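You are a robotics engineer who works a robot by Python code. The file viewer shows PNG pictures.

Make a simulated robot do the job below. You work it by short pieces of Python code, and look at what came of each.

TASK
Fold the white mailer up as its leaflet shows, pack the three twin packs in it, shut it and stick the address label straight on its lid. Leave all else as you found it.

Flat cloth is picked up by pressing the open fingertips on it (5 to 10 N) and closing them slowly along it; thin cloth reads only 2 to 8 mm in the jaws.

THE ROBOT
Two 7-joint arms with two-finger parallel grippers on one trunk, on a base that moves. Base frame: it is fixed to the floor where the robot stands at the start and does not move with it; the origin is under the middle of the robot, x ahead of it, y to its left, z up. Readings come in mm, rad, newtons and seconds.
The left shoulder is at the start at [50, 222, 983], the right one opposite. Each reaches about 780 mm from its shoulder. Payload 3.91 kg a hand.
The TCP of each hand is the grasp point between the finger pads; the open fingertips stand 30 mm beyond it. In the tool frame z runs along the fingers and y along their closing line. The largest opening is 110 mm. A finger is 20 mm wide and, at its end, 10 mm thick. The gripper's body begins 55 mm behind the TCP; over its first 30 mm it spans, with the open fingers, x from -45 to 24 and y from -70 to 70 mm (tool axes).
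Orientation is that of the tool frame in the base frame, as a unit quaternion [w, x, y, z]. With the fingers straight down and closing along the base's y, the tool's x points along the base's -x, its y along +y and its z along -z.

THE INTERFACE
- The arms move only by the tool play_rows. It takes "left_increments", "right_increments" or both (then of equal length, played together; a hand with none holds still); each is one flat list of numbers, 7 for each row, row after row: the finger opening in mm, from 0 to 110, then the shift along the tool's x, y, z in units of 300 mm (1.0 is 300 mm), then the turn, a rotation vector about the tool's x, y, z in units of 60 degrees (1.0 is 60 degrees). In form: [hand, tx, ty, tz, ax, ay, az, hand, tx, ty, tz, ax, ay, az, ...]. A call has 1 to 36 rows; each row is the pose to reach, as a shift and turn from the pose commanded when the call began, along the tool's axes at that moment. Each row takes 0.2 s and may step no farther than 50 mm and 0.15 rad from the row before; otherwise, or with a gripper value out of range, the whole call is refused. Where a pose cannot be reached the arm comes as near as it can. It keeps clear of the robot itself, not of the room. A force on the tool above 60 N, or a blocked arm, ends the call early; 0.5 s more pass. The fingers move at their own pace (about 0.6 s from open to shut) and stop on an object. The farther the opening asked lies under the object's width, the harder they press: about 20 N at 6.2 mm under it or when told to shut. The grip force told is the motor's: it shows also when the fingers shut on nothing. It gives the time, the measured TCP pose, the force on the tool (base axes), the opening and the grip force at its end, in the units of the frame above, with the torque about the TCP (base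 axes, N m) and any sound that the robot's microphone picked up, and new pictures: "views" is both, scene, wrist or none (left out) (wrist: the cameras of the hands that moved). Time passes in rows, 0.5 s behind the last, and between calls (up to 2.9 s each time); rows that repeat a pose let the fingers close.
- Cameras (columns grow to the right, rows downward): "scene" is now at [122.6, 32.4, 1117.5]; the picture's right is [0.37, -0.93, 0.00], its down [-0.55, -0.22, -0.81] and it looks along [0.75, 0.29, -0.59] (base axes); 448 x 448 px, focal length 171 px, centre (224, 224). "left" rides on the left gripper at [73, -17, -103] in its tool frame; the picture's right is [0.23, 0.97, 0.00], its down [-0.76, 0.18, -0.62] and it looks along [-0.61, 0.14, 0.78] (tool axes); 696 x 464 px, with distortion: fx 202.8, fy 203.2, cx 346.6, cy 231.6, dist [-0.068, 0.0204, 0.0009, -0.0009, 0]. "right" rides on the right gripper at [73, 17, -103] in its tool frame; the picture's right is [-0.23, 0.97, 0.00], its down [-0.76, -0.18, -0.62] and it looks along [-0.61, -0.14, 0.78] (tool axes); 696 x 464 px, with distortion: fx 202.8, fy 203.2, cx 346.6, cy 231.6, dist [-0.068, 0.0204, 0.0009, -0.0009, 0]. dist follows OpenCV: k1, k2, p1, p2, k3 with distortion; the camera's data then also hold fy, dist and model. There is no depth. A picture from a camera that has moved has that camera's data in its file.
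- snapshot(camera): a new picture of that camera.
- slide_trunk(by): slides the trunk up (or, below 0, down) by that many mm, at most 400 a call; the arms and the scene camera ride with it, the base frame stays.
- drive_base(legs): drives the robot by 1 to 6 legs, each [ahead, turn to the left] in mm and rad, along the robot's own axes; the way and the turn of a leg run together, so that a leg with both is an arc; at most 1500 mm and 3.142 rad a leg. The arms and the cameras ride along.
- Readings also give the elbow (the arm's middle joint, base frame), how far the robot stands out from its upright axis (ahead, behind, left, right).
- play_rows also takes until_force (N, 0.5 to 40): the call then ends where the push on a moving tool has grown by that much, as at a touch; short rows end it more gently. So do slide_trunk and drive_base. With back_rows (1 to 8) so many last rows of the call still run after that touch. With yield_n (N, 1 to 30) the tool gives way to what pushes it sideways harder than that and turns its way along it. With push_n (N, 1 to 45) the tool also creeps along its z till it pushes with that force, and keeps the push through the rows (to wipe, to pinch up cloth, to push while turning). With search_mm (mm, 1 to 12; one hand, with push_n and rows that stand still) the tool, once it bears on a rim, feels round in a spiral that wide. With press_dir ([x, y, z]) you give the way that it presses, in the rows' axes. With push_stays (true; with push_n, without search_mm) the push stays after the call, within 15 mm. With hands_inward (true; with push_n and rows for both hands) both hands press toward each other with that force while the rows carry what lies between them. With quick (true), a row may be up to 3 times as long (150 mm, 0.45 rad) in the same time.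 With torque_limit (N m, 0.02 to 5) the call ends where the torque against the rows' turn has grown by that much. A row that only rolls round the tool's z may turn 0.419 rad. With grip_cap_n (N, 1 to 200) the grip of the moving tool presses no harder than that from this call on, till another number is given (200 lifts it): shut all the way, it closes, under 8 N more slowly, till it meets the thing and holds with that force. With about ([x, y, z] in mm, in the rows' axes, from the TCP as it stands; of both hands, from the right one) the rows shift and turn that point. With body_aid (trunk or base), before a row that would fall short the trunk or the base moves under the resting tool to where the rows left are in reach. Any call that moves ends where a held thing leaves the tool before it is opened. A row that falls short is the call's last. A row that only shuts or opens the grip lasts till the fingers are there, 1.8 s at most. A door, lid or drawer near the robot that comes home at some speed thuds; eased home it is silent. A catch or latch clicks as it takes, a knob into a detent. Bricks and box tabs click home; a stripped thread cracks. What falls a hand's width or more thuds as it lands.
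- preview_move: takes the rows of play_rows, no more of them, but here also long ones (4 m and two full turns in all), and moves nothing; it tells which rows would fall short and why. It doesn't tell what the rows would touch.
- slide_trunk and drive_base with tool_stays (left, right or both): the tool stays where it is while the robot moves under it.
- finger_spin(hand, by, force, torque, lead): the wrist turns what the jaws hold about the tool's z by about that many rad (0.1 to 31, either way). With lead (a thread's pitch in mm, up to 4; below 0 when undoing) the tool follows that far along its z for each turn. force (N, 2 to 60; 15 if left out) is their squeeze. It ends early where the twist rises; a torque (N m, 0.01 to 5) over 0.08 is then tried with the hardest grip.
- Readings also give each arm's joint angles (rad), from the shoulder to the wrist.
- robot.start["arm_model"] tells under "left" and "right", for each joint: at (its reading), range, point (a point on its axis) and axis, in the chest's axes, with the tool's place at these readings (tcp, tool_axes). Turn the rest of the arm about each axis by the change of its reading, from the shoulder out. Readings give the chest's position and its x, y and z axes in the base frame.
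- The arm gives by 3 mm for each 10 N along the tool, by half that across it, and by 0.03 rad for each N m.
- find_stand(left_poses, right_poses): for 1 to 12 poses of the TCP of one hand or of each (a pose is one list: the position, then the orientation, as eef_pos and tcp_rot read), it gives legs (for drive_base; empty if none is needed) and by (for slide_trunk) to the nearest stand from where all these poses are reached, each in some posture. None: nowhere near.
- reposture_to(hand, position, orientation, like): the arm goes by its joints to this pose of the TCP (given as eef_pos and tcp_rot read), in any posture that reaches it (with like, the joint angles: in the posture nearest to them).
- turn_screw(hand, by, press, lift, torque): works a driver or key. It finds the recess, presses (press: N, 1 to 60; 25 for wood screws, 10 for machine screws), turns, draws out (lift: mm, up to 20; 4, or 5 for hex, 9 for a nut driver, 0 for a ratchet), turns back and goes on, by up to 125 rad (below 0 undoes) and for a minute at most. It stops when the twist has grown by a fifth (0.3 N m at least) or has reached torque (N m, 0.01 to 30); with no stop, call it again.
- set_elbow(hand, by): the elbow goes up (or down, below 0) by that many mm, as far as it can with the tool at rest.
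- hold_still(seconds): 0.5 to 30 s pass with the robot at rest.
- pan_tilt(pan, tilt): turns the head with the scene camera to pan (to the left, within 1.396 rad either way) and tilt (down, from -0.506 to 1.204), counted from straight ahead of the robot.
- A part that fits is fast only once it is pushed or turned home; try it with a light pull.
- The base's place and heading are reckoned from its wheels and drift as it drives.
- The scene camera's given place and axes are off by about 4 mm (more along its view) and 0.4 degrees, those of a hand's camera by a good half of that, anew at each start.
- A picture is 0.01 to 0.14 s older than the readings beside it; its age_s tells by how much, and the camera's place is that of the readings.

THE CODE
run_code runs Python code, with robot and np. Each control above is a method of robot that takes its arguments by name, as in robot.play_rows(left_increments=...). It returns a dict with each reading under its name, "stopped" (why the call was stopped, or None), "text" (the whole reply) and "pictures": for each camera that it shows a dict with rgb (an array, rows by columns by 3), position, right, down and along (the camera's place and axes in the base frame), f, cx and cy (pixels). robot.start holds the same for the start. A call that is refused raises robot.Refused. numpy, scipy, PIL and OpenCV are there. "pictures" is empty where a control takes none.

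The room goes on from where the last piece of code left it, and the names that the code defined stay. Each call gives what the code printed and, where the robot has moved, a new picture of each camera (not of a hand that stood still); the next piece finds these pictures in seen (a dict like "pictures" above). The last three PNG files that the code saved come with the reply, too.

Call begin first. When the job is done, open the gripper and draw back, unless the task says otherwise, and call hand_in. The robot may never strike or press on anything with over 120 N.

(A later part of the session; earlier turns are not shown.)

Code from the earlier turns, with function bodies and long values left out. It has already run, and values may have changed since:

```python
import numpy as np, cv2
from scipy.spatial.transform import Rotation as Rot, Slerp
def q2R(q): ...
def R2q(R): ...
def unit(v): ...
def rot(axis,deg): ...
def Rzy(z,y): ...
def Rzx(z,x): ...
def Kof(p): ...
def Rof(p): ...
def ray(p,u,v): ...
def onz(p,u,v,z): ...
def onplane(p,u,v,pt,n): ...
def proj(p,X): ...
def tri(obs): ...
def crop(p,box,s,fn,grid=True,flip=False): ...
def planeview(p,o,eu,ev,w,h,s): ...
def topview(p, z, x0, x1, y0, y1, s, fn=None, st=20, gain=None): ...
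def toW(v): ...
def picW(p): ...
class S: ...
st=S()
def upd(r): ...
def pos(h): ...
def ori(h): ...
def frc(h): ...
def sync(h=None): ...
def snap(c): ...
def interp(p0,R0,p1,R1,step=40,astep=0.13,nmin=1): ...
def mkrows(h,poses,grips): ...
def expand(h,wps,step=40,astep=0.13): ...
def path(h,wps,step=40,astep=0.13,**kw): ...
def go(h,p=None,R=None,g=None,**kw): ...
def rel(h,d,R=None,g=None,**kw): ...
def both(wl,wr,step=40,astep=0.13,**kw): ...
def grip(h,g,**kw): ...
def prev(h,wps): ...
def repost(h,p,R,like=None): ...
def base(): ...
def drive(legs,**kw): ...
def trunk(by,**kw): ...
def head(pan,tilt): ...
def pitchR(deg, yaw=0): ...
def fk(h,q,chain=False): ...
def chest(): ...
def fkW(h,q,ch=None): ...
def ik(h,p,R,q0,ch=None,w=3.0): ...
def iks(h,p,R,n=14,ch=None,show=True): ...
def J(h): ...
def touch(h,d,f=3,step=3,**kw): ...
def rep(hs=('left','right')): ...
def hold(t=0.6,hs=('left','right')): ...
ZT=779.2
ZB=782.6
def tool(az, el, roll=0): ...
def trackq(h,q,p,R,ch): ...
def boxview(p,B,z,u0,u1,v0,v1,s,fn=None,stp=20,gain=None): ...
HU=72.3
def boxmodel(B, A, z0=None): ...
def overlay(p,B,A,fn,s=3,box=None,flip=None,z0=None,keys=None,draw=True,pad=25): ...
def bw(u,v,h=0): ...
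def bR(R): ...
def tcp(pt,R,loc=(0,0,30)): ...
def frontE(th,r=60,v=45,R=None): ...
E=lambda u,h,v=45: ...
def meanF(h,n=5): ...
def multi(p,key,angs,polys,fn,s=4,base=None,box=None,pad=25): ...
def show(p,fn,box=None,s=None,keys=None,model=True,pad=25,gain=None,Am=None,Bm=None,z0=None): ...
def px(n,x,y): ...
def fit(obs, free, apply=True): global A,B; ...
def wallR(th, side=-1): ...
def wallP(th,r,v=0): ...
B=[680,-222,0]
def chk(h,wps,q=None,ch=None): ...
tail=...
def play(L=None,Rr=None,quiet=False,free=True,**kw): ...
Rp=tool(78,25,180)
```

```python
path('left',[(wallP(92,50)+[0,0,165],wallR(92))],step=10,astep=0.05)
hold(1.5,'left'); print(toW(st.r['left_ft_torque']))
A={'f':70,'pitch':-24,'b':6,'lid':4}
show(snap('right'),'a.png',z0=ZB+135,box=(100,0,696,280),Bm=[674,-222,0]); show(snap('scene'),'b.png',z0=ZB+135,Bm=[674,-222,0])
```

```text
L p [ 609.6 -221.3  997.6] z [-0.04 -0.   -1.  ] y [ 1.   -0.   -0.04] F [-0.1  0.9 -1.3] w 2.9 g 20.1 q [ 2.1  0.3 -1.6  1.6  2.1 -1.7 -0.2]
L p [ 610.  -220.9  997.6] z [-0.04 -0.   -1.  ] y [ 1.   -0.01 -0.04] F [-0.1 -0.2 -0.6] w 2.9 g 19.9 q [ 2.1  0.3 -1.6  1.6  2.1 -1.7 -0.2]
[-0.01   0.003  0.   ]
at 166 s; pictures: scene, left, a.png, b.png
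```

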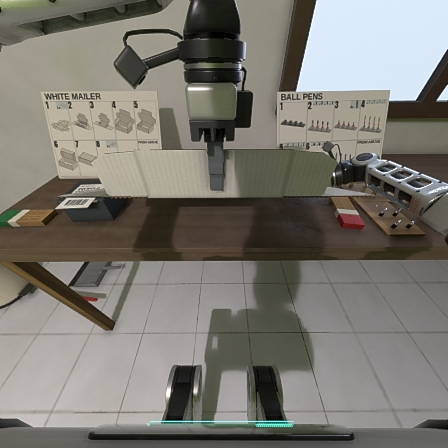

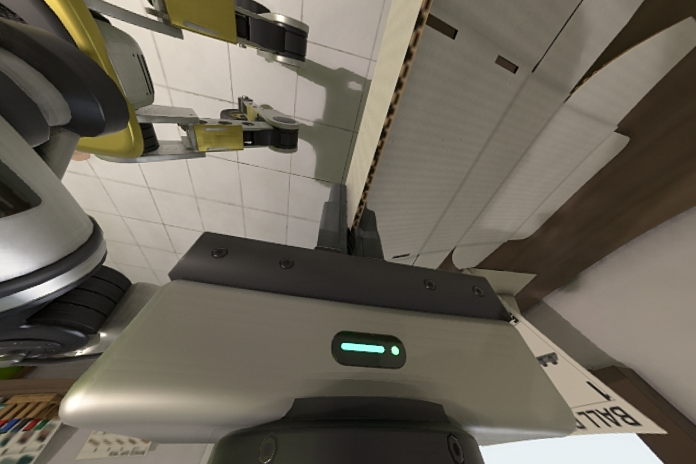

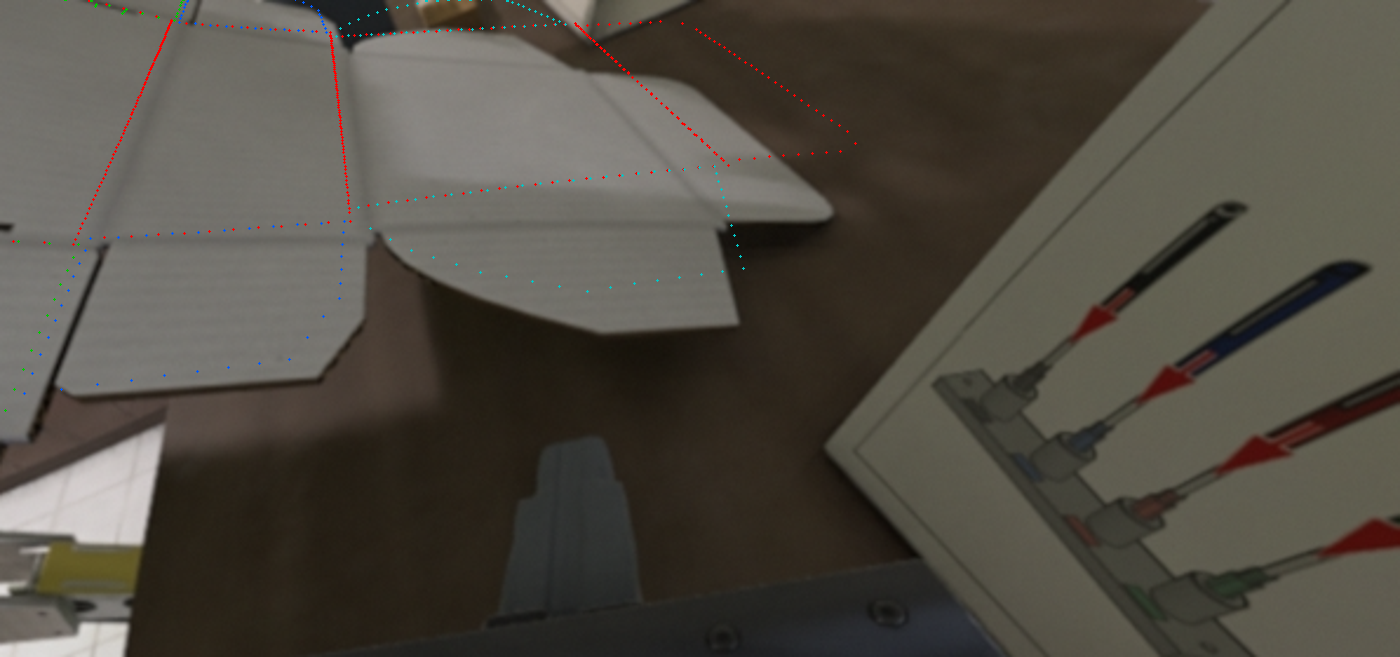

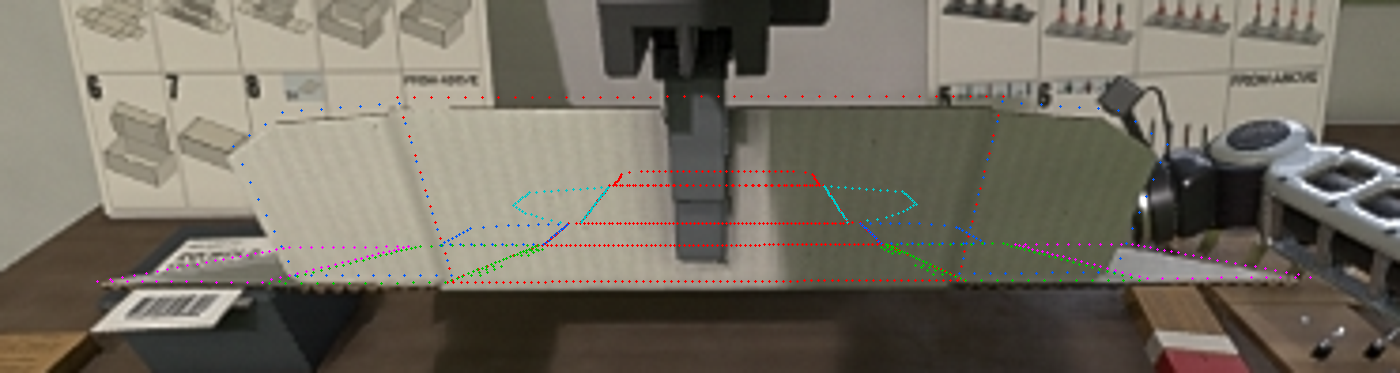

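```python
T=tcp([876,-345,ZT+15],Rp); print(T)
prev('right',[(T-Rp[:,2]*[1,1,0]*50+[0,0,3],),(T,)])
path('right',[(T-Rp[:,2]*[1,1,0]*50+[0,0,3],Rp),(T,)],step=8,until_force=3)
show(snap('right'),'a.png',model=False,box=(100,0,696,280))
path('left',[(wallP(74,50)+[0,0,2],wallR(74))],step=8,astep=0.05,until_force=5)
A={'f':74,'b':10}
show(snap('right'),'b.png',box=(100,0,696,280))
```

```text
[ 870.347 -371.595  806.879]
every row is in reach
R p [ 868.8 -372.8  806.1] z [ 0.19  0.89 -0.42] y [ 0.98 -0.21 -0.  ] F [ 0.6  1.  -0.6] w 0.0 g 13.1 q [ 1.3  0.5 -1.3  0.8  2.4 -1.1  1.7]
L p [ 594.7 -220.9  831. ] z [ 0.28  0.   -0.96] y [ 0.96 -0.    0.28] F [-0.8  1.3 -0.2] w 2.9 g 19.3 q [ 2.   0.3 -1.8  2.1  1.6 -1.3  0.2]
at 177 s; pictures: scene, right, left, a.png, b.png
```

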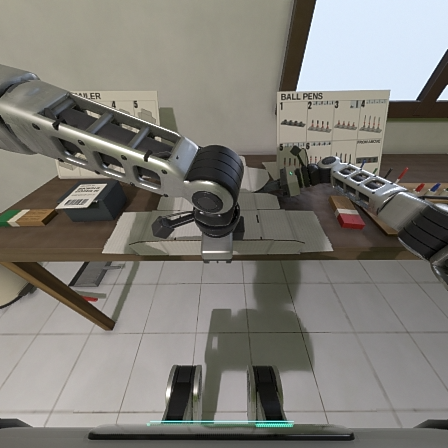

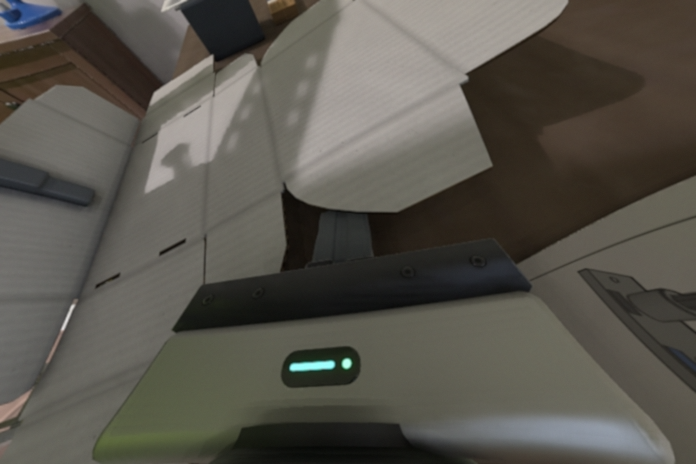

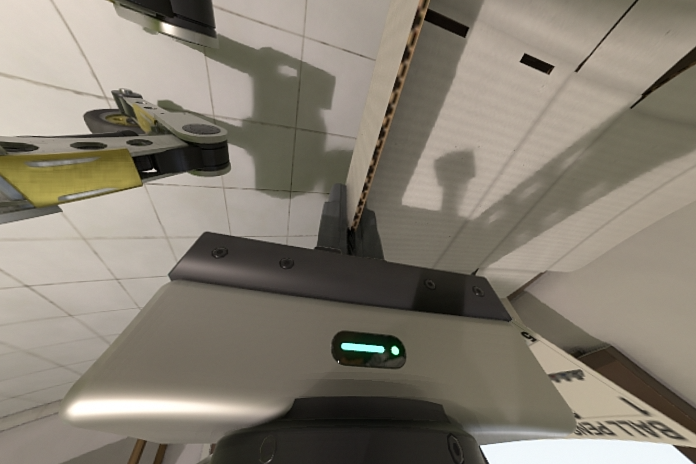

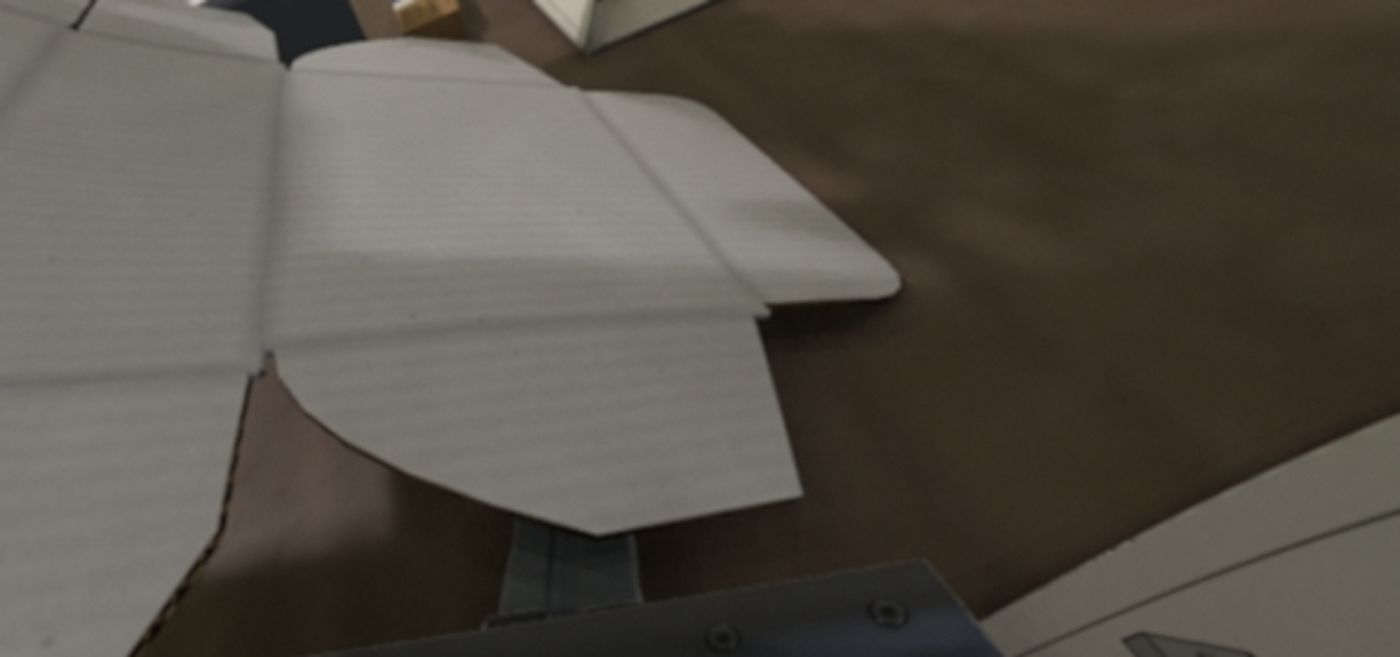

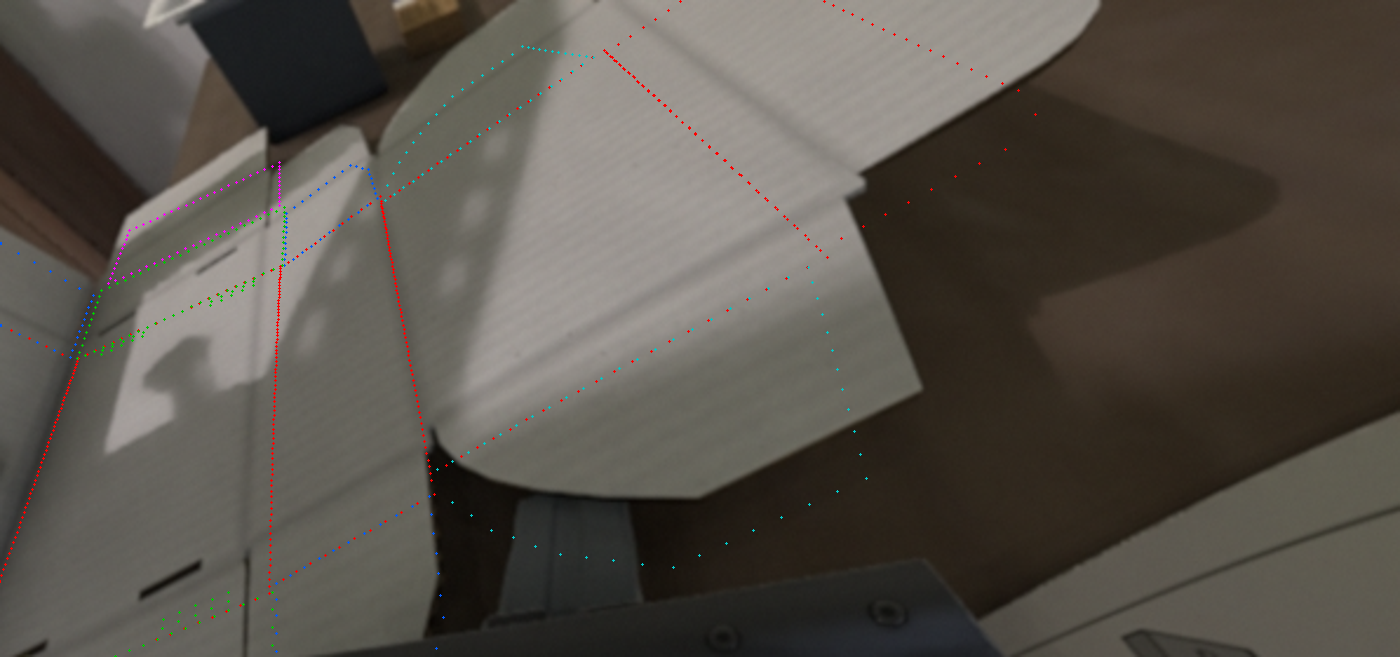

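```python
grip('left',30)
path('left',[(wallP(74,130),wallR(80))],step=15)
Rl=tool(0,80)
path('left',[(tcp(bw(-15,0,90),Rl),Rl,110),(tcp(bw(-15,0,25),Rl),)])
show(snap('left'),'a.png',box=(0,0,696,280))
go('left',tcp(bw(-15,0,-3),Rl,(10,0,30)),step=4,until_force=8)
rel('left',[0,0,-7],step=3,free=False); hold(0.6)
A={'f':70,'b':18}
show(snap('left'),'a.png',box=(0,0,696,280)); show(snap('right'),'b.png',box=(100,0,696,280))
```

```text
L p [ 595.1 -220.7  830.9] z [ 0.28  0.   -0.96] y [ 0.96 -0.    0.28] F [-0.1  0.6  0.6] w 29.6 g 0.0 q [ 2.   0.3 -1.8  2.1  1.6 -1.3  0.2]
L p [ 571.4 -221.4  906. ] z [ 0.18  0.   -0.98] y [ 0.98 -0.    0.18] F [-0.1  0.1  0.1] w 29.6 g 0.1 q [ 2.1  0.3 -1.7  2.   1.9 -1.4  0.1]
L p [ 659.  -224.   834.5] z [ 0.17  0.01 -0.99] y [-0.  1.  0.] F [-0.1  0.9  0.9] w 109.6 g 0.0 q [ 2.1  0.2 -2.   1.8  1.8 -1.2  1.4]
L p [ 668.3 -222.3  818.9] z [ 0.17 -0.   -0.99] y [-0.  1. -0.] F [-0.2  0.6  3.6] w 109.4 g 0.0 q [ 2.   0.2 -2.   1.8  1.8 -1.2  1.4]
   >> stopped in row 7 (left hand): the force on the tool changed by as much as was asked; the commanded pose now lies on the row's line, as far along as the tool got
L p [ 668.3 -222.   814.6] z [ 0.17  0.   -0.98] y [-0.  1. -0.] F [-3.4  0.2 10.8] w 109.4 g 0.2 q [ 2.   0.2 -2.   1.8  1.8 -1.2  1.4]
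L p [ 668.4 -222.1  814.6] z [ 0.17  0.   -0.98] y [-0.  1. -0.] F [-2.9 -0.2 10.9] w 109.4 g 0.1 q [ 2.   0.2 -2.   1.8  1.8 -1.2  1.4]
R p [ 868.3 -372.   806.7] z [ 0.19  0.89 -0.42] y [ 0.98 -0.21  0.  ] F [ 0.   1.  -1.1] w 0.0 g 13.1 q [ 1.3  0.5 -1.3  0.8  2.4 -1.1  1.7]
at 187 s; pictures: scene, left, a.png, b.png
```

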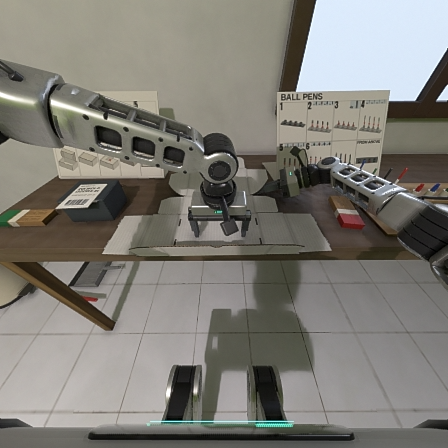

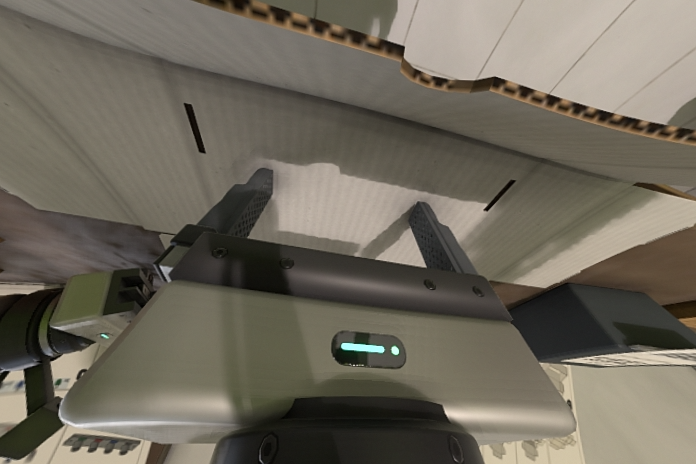

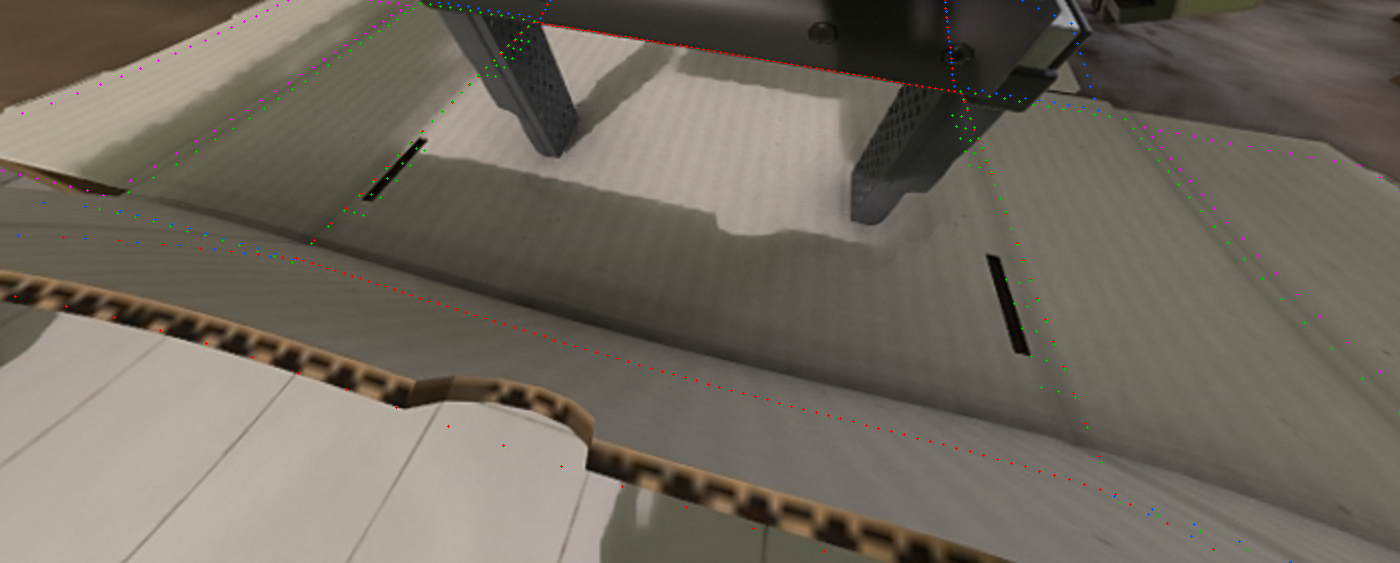

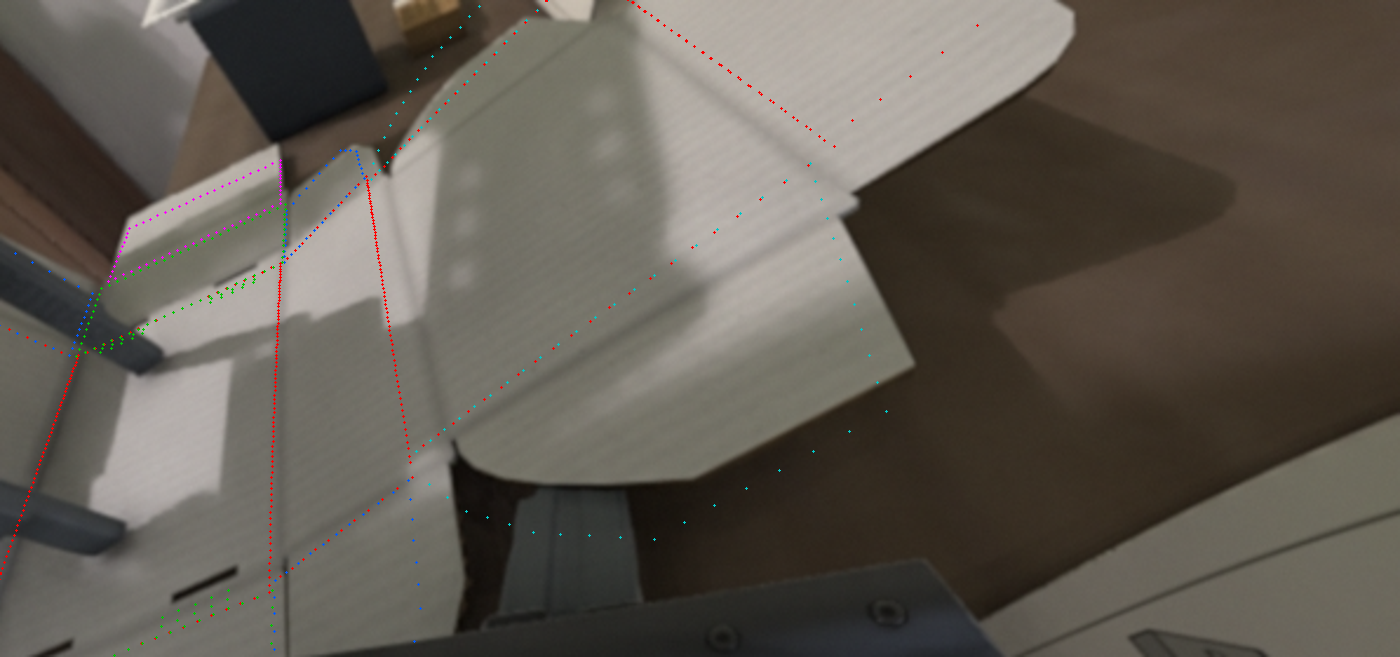

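```python
def slotfit(obs,z=ZB,apply=True):
    # obs: (px, u, v) known box coords on the floor
    global B
    P=np.array([onz(*o[0],z)[:2] for o in obs]); Q=np.array([o[1:] for o in obs],float)
    pc,qc=P.mean(0),Q.mean(0); H=(Q-qc).T@(P-pc); a=np.arctan2(H[0,1]-H[1,0],H[0,0]+H[1,1])
    R=rot([0,0,1],np.degrees(a))[:2,:2]; t=pc-R@qc
    print('B',t.round(1),round(np.degrees(a),2),'res',(P-(Q@R.T+t)).round(1).tolist())
    if apply: B=[float(t[0]),float(t[1]),float(np.degrees(a))]
slotfit([(px('a',422,140),-24,108),(px('a',367,200),-54,108),(px('a',993,256),-24,-108),(px('a',1022,353),-54,-108),(px('b',176,598),24,-108),(px('b',236,571),54,-108)])
rel('left',[-1,0,-3.5],step=3,free=False)
def backP(phi,r=128,v=-110):
    a=np.radians(phi); return bw(HU+r*np.cos(a),v,-1.7+r*np.sin(a))
def backW(phi,r=128,v=-110):
    f=min(1,max(0,(phi-8)/35)); R=bR(tool(78+8*f,25-10*f,180)); return (tcp(backP(phi,r,v),R),R)
path('right',[backW(12,124,-120),backW(20),backW(30),backW(40),backW(50)],step=8,until_force=6,free=False)
hold(0.6)
A={'f':70,'b':52,'lid':10}
show(snap('right'),'a.png',box=(100,0,696,280)); show(snap('scene'),'b.png')
```

```text
B [ 685.  -217.2] 0.99 res [[0.3, -3.0], [1.4, -3.7], [-0.2, 0.8], [0.4, 1.6], [0.4, 1.9], [-2.3, 2.4]]
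L p [ 667.6 -223.1  814.8] z [ 0.18  0.   -0.98] y [-0.  1.  0.] F [-1.4  3.4 17.1] w 109.4 g 0.0 q [ 2.   0.2 -2.   1.8  1.8 -1.2  1.4]
R p [ 873.8 -357.2  835.7] z [ 0.13  0.92 -0.37] y [ 0.99 -0.14  0.  ] F [ 0.8 -0.9 -1.6] w 0.0 g 13.4 q [ 1.3  0.4 -1.2  0.6  2.4 -1.3  1.7]
   >> stopped in row 8 (right hand): the force on the tool changed by as much as was asked; the commanded pose now lies on the row's line, as far along as the tool got
L p [ 670.6 -222.   818.7] z [ 0.18  0.   -0.98] y [-0.02  1.   -0.  ] F [-2.2  1.4  6.4] w 109.5 g 0.0 q [ 2.   0.2 -2.   1.8  1.8 -1.2  1.5]
R p [ 873.8 -357.2  835.7] z [ 0.13  0.92 -0.37] y [ 0.99 -0.14  0.  ] F [ 1.8 -0.9 -1.3] w 0.0 g 13.3 q [ 1.3  0.4 -1.2  0.6  2.4 -1.3  1.7]
at 190 s; pictures: scene, right, left, a.png, b.png
```

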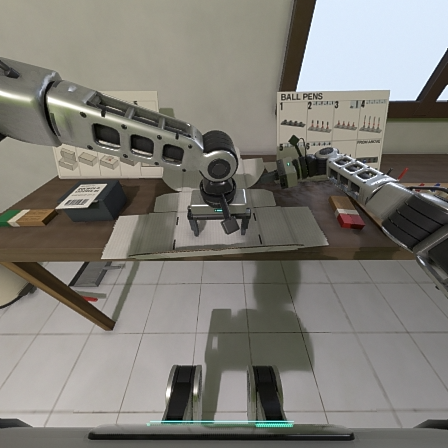

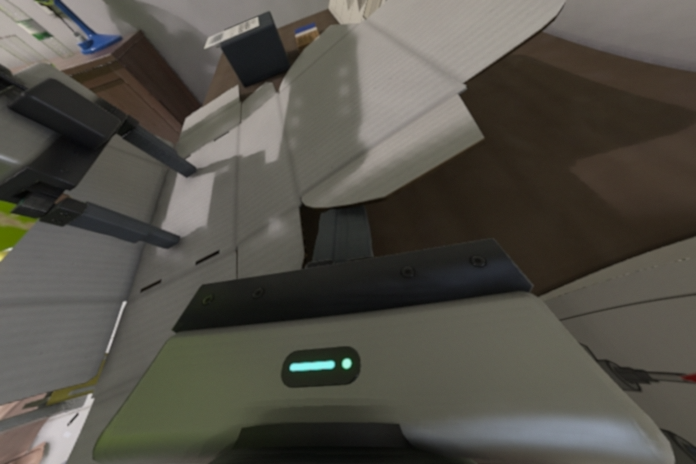

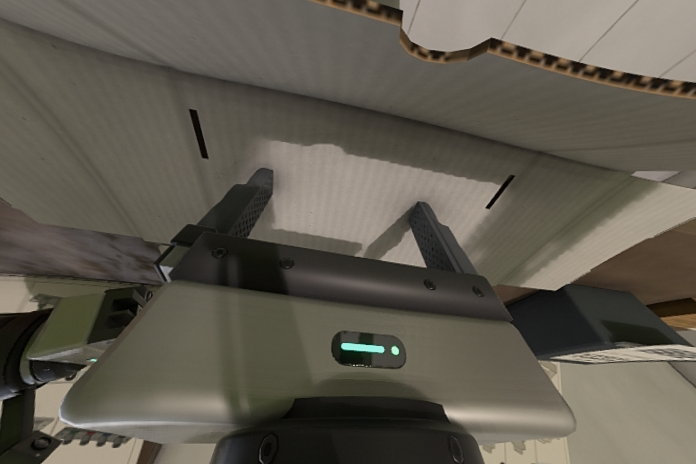

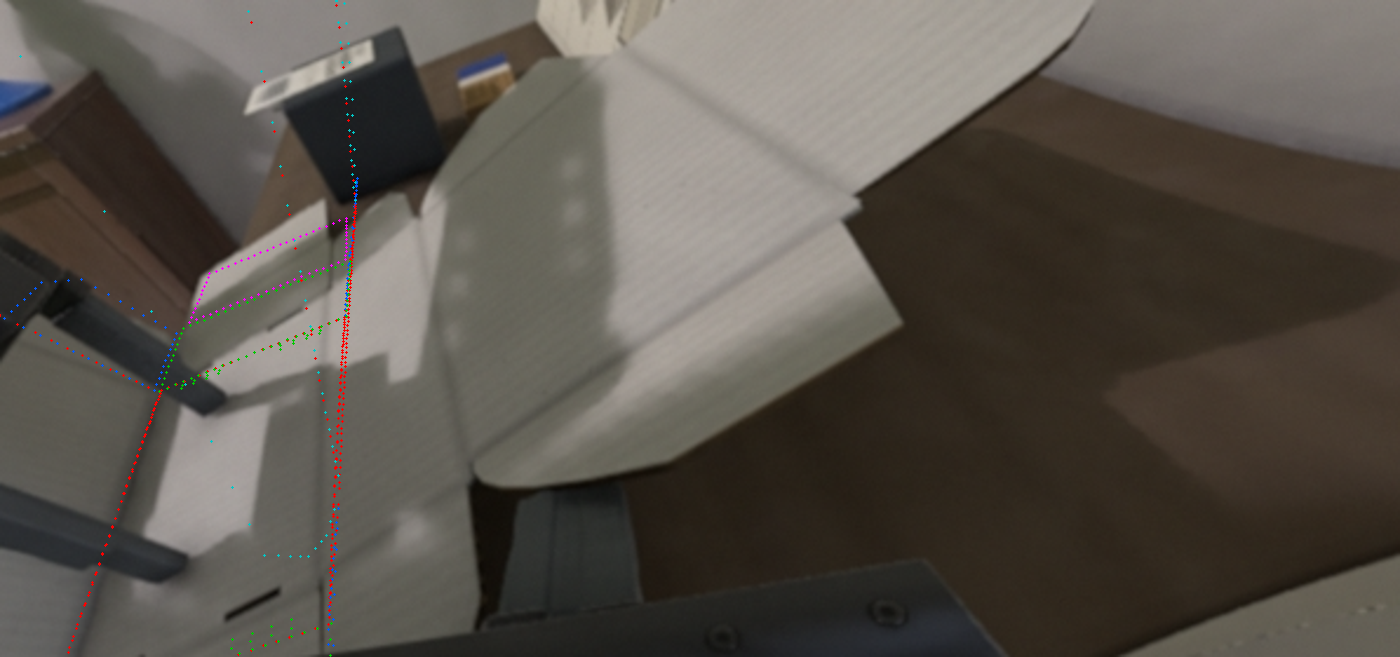

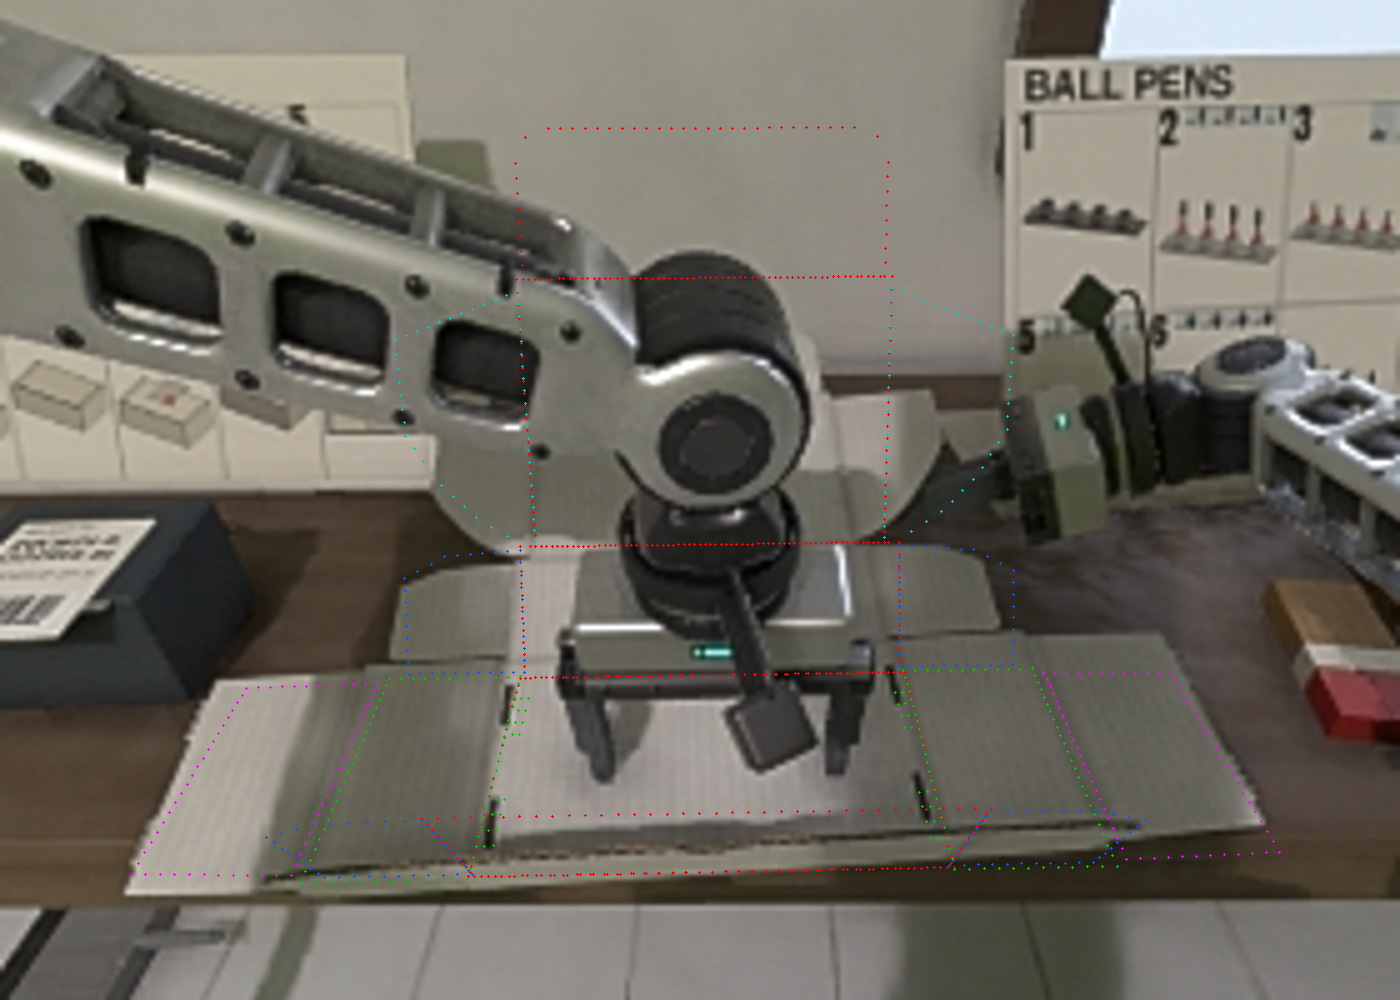

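```python
sync('left'); rel('left',[0,0,-12],step=3,free=False); hold(0.6)
B=[688,-213,3]; A={'f':62,'b':25,'lid':5,'wr':30}
show(snap('right'),'a.png',box=(100,0,696,280)); show(snap('scene'),'b.png')
```

```text
L p [ 669.6 -221.6  814. ] z [ 0.19  0.   -0.98] y [-0.03  1.   -0.  ] F [-4.   5.2 22.5] w 109.5 g 0.1 q [ 2.   0.2 -2.   1.8  1.8 -1.2  1.5]
L p [ 669.8 -221.6  813.8] z [ 0.19  0.   -0.98] y [-0.03  1.   -0.  ] F [-3.2  3.6 22.4] w 109.5 g 0.2 q [ 2.   0.2 -2.   1.8  1.8 -1.2  1.5]
R p [ 873.7 -357.7  835.6] z [ 0.13  0.92 -0.37] y [ 0.99 -0.14  0.  ] F [-0.9 -1.6 -4.1] w 0.0 g 13.0 q [ 1.3  0.4 -1.2  0.6  2.4 -1.3  1.7]
at 192 s; pictures: scene, left, a.png, b.png
```

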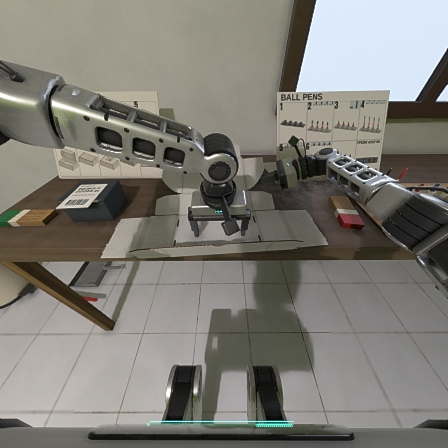

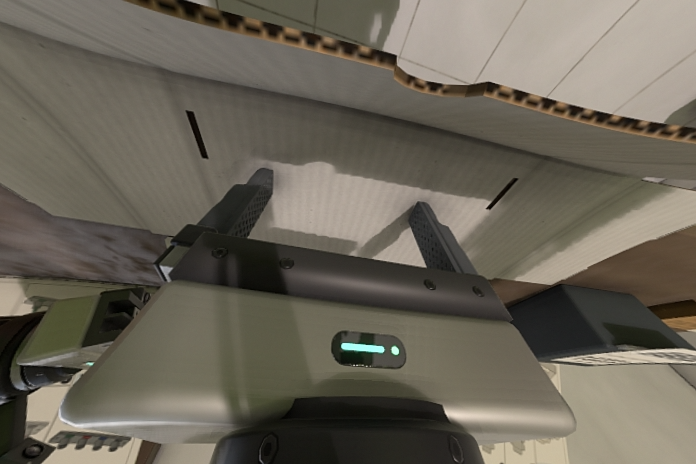

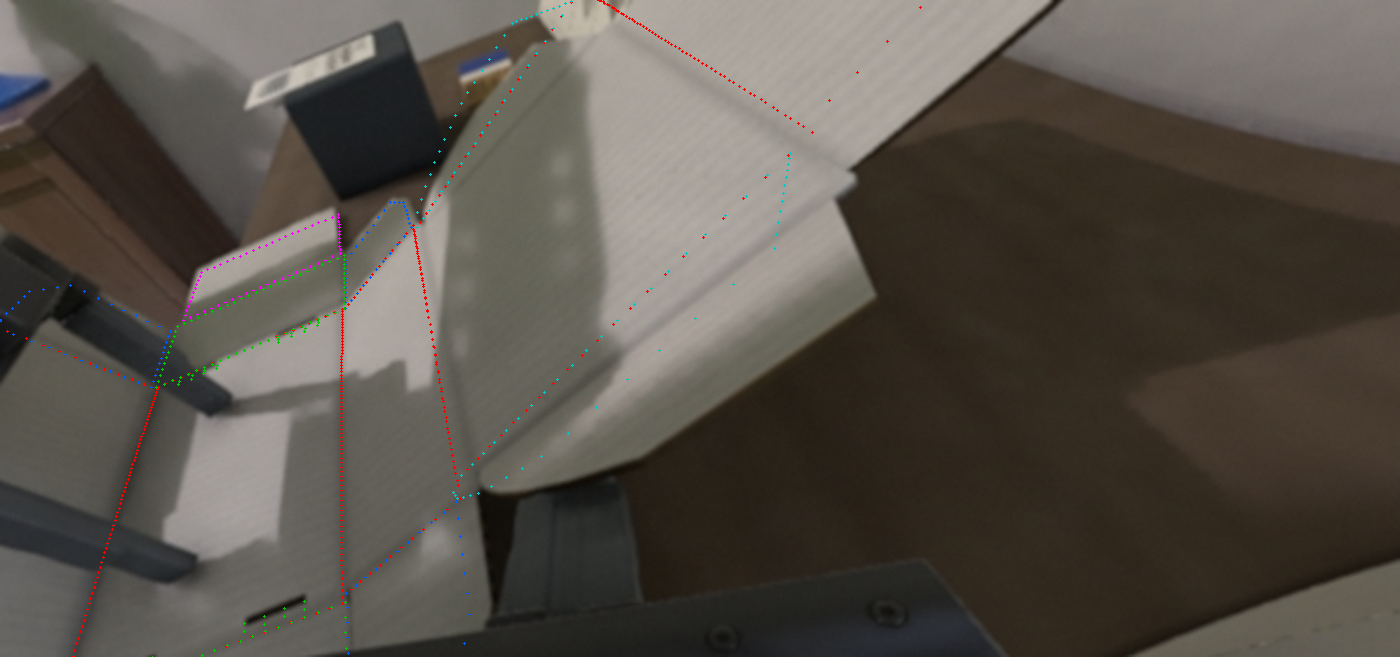

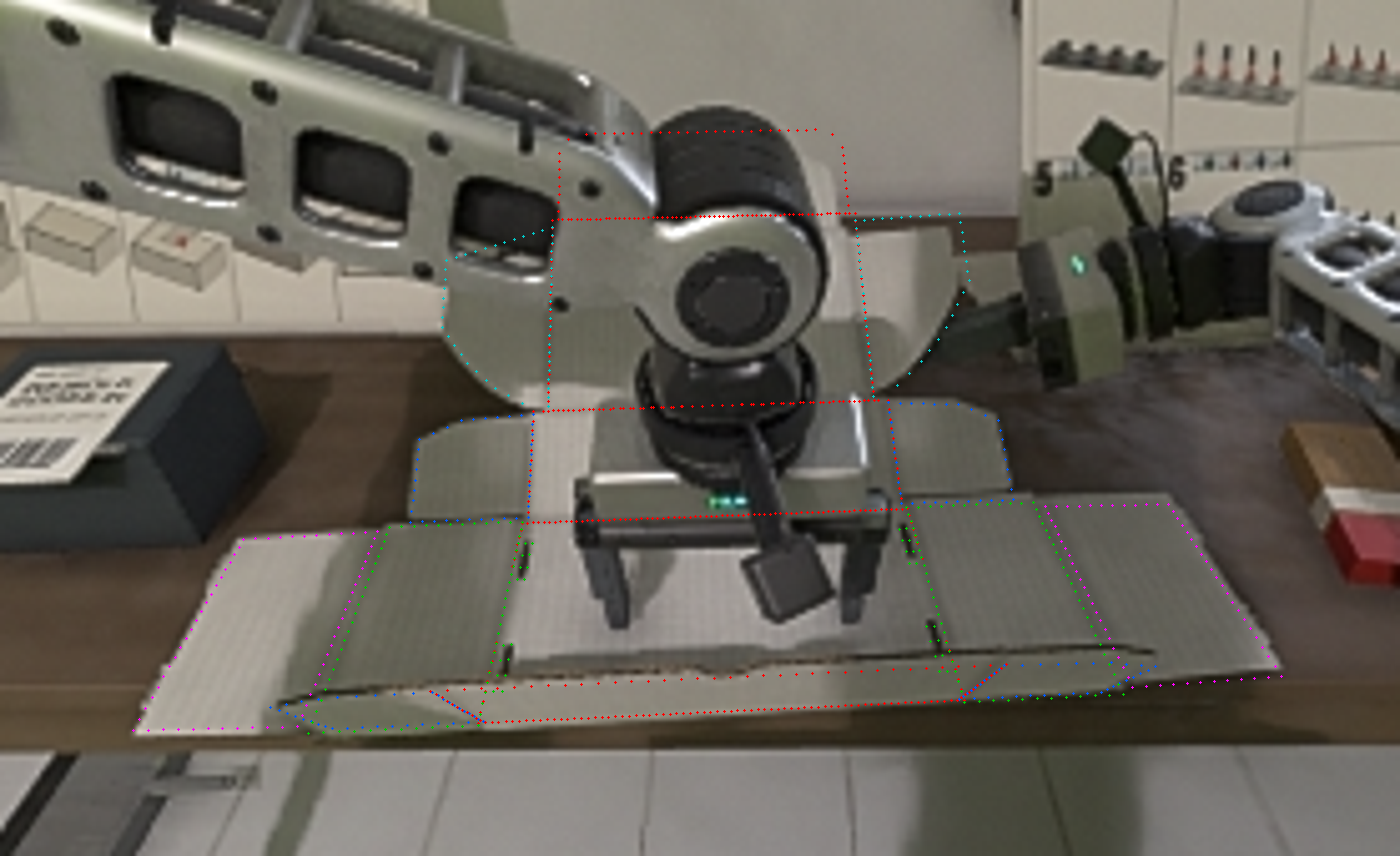

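```python
fit([(px('b',135,732),'il',1),(px('b',238,540),'il',2),(px('b',1170,496),'ir',2),(px('b',1279,667),'ir',1),(px('b',700,668),'f',(1,2)),(px('b',1158,653),'efr',2),(px('b',278,703),'efl',2),
 (px('a',857,180),'lid',1),(px('a',876,295),'wr',5),(px('a',640,460),'wr',4),(px('b',950,228),'wr',5),(px('b',997,413),'ebr',2),(px('b',416,440),'ebl',2),(px('a',470,490),'b',(1,2))],['x','y','a','f','b','lid','wr'])
rel('left',[0,-1,-4.5],step=3,free=False)
for ph_ in (25,32,40,50):
    path('right',[backW(ph_,128,-112),(None,),(None,)],step=6,free=False)
rep('left')
A.update(b=52)
show(snap('right'),'a.png',box=(100,0,696,280)); show(snap('scene'),'b.png')
```

```text
{'x': 691.9, 'y': -214.4, 'a': 3.9, 'f': 62.8, 'b': 26.5, 'lid': -5.1, 'wr': 24.9} res [-1.3  0.2 -3.  -0.2  3.2  0.1  0.3  1.9 -0.3  0.6  0.4 -0.7 -0.2  3.8 -0.7  1.2 -1.5  1.8 -0.7  0.3  0.6  0.7 -0.2 -1.4  1.5  0.2]
L p [ 669.6 -222.1  814.5] z [ 0.19  0.01 -0.98] y [-0.03  1.    0.  ] F [-3.4  6.7 32.1] w 109.5 g 0.0 q [ 2.   0.2 -2.   1.8  1.7 -1.2  1.5]
R p [ 883.4 -343.5  845.5] z [ 0.07  0.93 -0.35] y [ 1.   -0.08 -0.  ] F [-0.1 -6.5 -3.1] w 0.0 g 12.5 q [ 1.4  0.1 -1.2  0.1  2.4 -1.5  1.5]
R p [ 879.1 -343.8  857.7] z [ 0.05  0.95 -0.32] y [ 1.   -0.05  0.  ] F [ 1.3 -3.5 -3.9] w 0.0 g 12.0 q [ 1.4  0.2 -1.1  0.2  2.4 -1.5  1.5]
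R p [ 868.7 -345.7  870.8] z [ 0.01  0.96 -0.28] y [ 1.   -0.01  0.  ] F [ 0.7 -3.7 -3. ] w 0.0 g 13.1 q [ 1.4  0.3 -1.1  0.4  2.4 -1.5  1.6]
R p [ 853.9 -343.5  888.5] z [ 0.    0.96 -0.27] y [ 1.   -0.01 -0.  ] F [ 1.1 -1.6 -2.9] w 0.0 g 12.9 q [ 1.3  0.4 -1.1  0.7  2.4 -1.4  1.7]
L p [ 672.8 -221.1  813.3] z [ 0.2   0.01 -0.98] y [-0.04  1.    0.  ] F [ 1.   4.9 31. ] w 109.3 g 0.0 q [ 2.   0.2 -2.   1.8  1.7 -1.2  1.5]
at 198 s; pictures: scene, right, a.png, b.png
```

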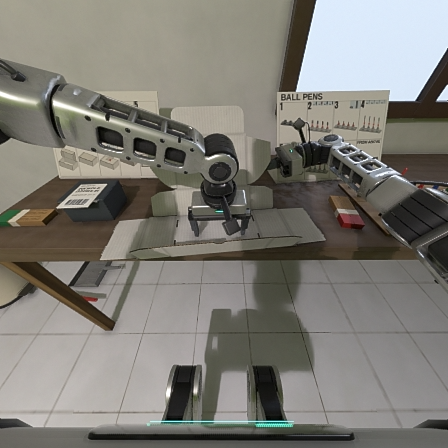

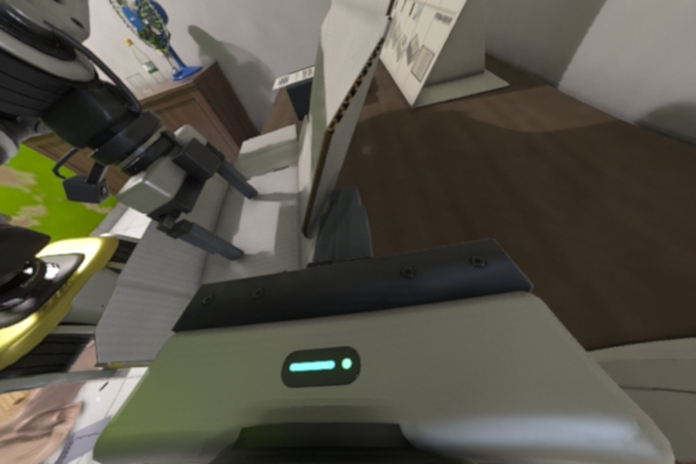

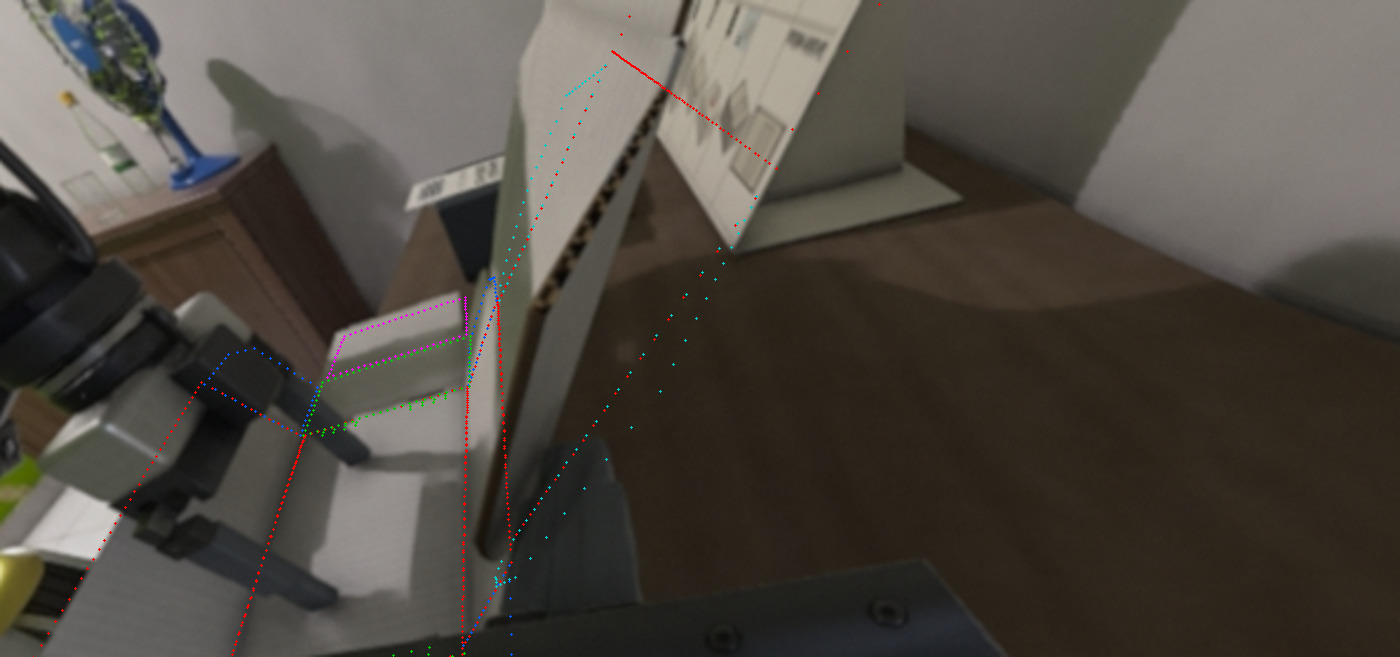

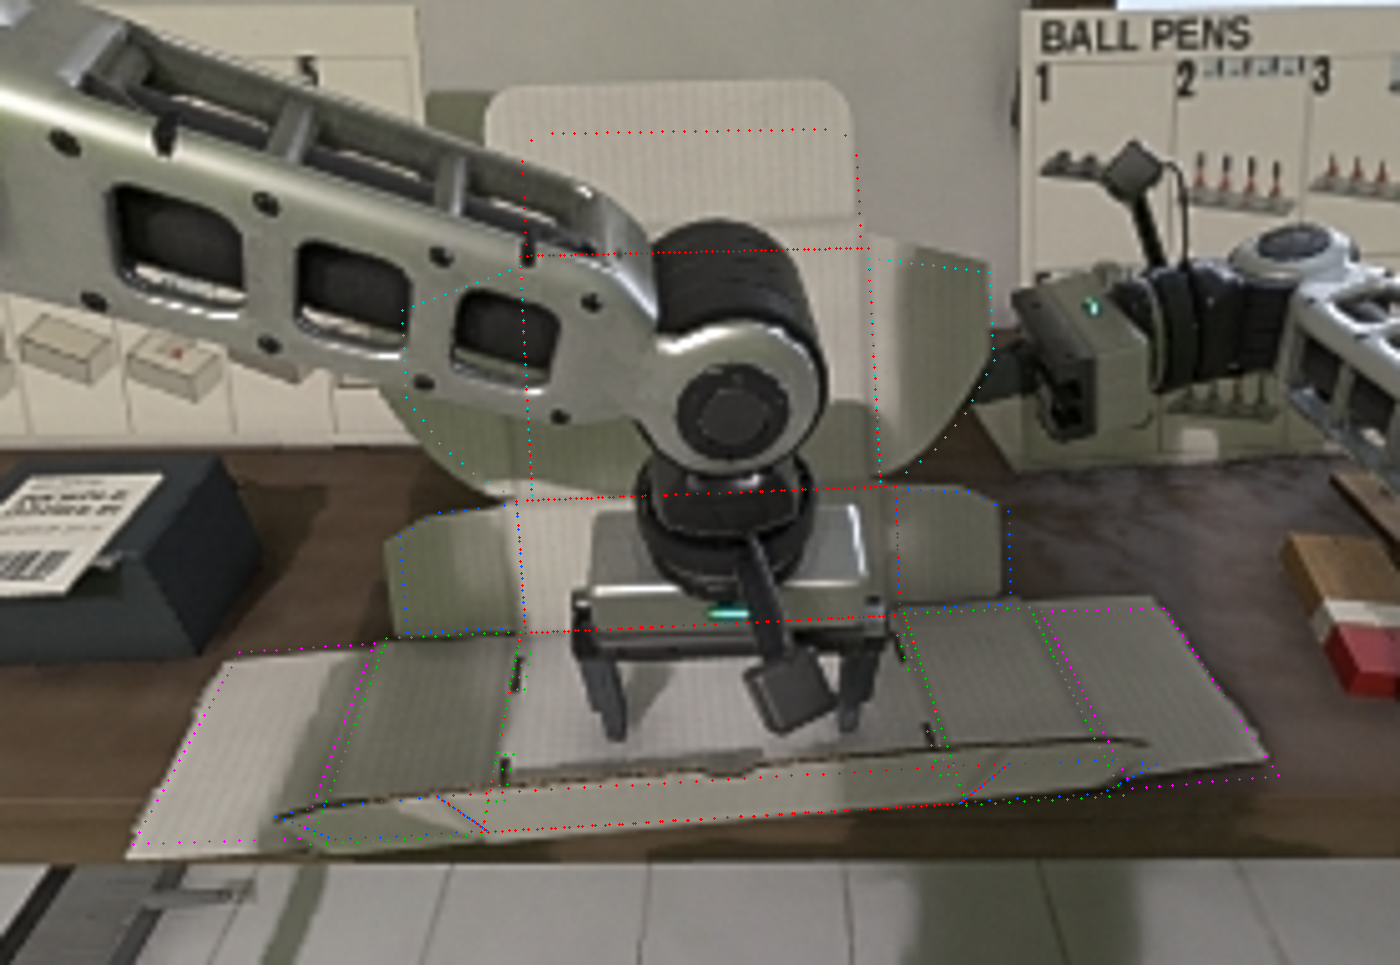

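```python
fit([(px('b',127,856),'il',1),(px('b',225,661),'il',2),(px('b',1151,598),'ir',2),(px('b',1269,760),'ir',1),(px('b',600,778),'f',(1,2)),(px('b',1150,743),'efr',2),(px('b',274,820),'efl',2),
 (px('a',683,42),'lid',1),(px('a',540,308),'wr',5),(px('b',990,265),'wr',5),(px('b',998,503),'ebr',2),(px('b',385,540),'ebl',2),(px('b',680,82),'t',(3,4))],['x','y','a','f','b','lid','wr'])
def tipB(h,loc=(0,0,30)):
    p=pos(h)+ori(h)@np.array(loc,float); return rot([0,0,1],-B[2])@(p-[B[0],B[1],ZB])
print(tipB('right'),tipB('left'))
vv=tipB('right')[1]
for ph_ in (60,70,80):
    path('right',[backW(ph_,126,vv),(None,),(None,)],step=6,free=False)
rep('left')
A.update(b=82)
show(snap('right'),'a.png',box=(100,0,696,280)); show(snap('scene'),'b.png')
```

```text
{'x': 694.4, 'y': -212.2, 'a': 5.9, 'f': 64.7, 'b': 56.3, 'lid': 1.4, 'wr': 22.8} res [-0.3 -0.1 -1.3  0.1  1.4  0.9  1.2  1.  -0.2  0.4 -0.7 -1.   0.8  2.5 -3.6  0.4 -2.5  0.5  2.1  0.1 -0.3 -0.1 -0.  -1. ]
[ 148.295 -118.302   97.874] [-16.522  -7.012   1.282]
R p [ 842.1 -343.   899.5] z [-0.03  0.96 -0.26] y [ 1.    0.03 -0.  ] F [ 1.3 -1.9 -1. ] w 0.0 g 12.3 q [ 1.4  0.4 -1.1  0.7  2.4 -1.4  1.7]
R p [ 823.8 -345.3  907.5] z [-0.03  0.96 -0.26] y [ 1.    0.04 -0.  ] F [ 1.2 -0.9 -2.9] w 0.0 g 12.5 q [ 1.3  0.5 -1.1  0.9  2.5 -1.4  1.8]
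R p [ 799.4 -347.6  914.5] z [-0.03  0.96 -0.26] y [1.   0.03 0.  ] F [ 0.1 -0.4 -0.5] w 0.0 g 13.1 q [ 1.3  0.6 -1.1  1.1  2.5 -1.3  1.8]
L p [ 672.7 -221.2  813.3] z [ 0.2   0.01 -0.98] y [-0.04  1.    0.  ] F [ 1.1  5.2 29.7] w 109.3 g 0.0 q [ 2.   0.2 -2.   1.8  1.7 -1.2  1.5]
at 201 s; pictures: scene, right, a.png, b.png
```

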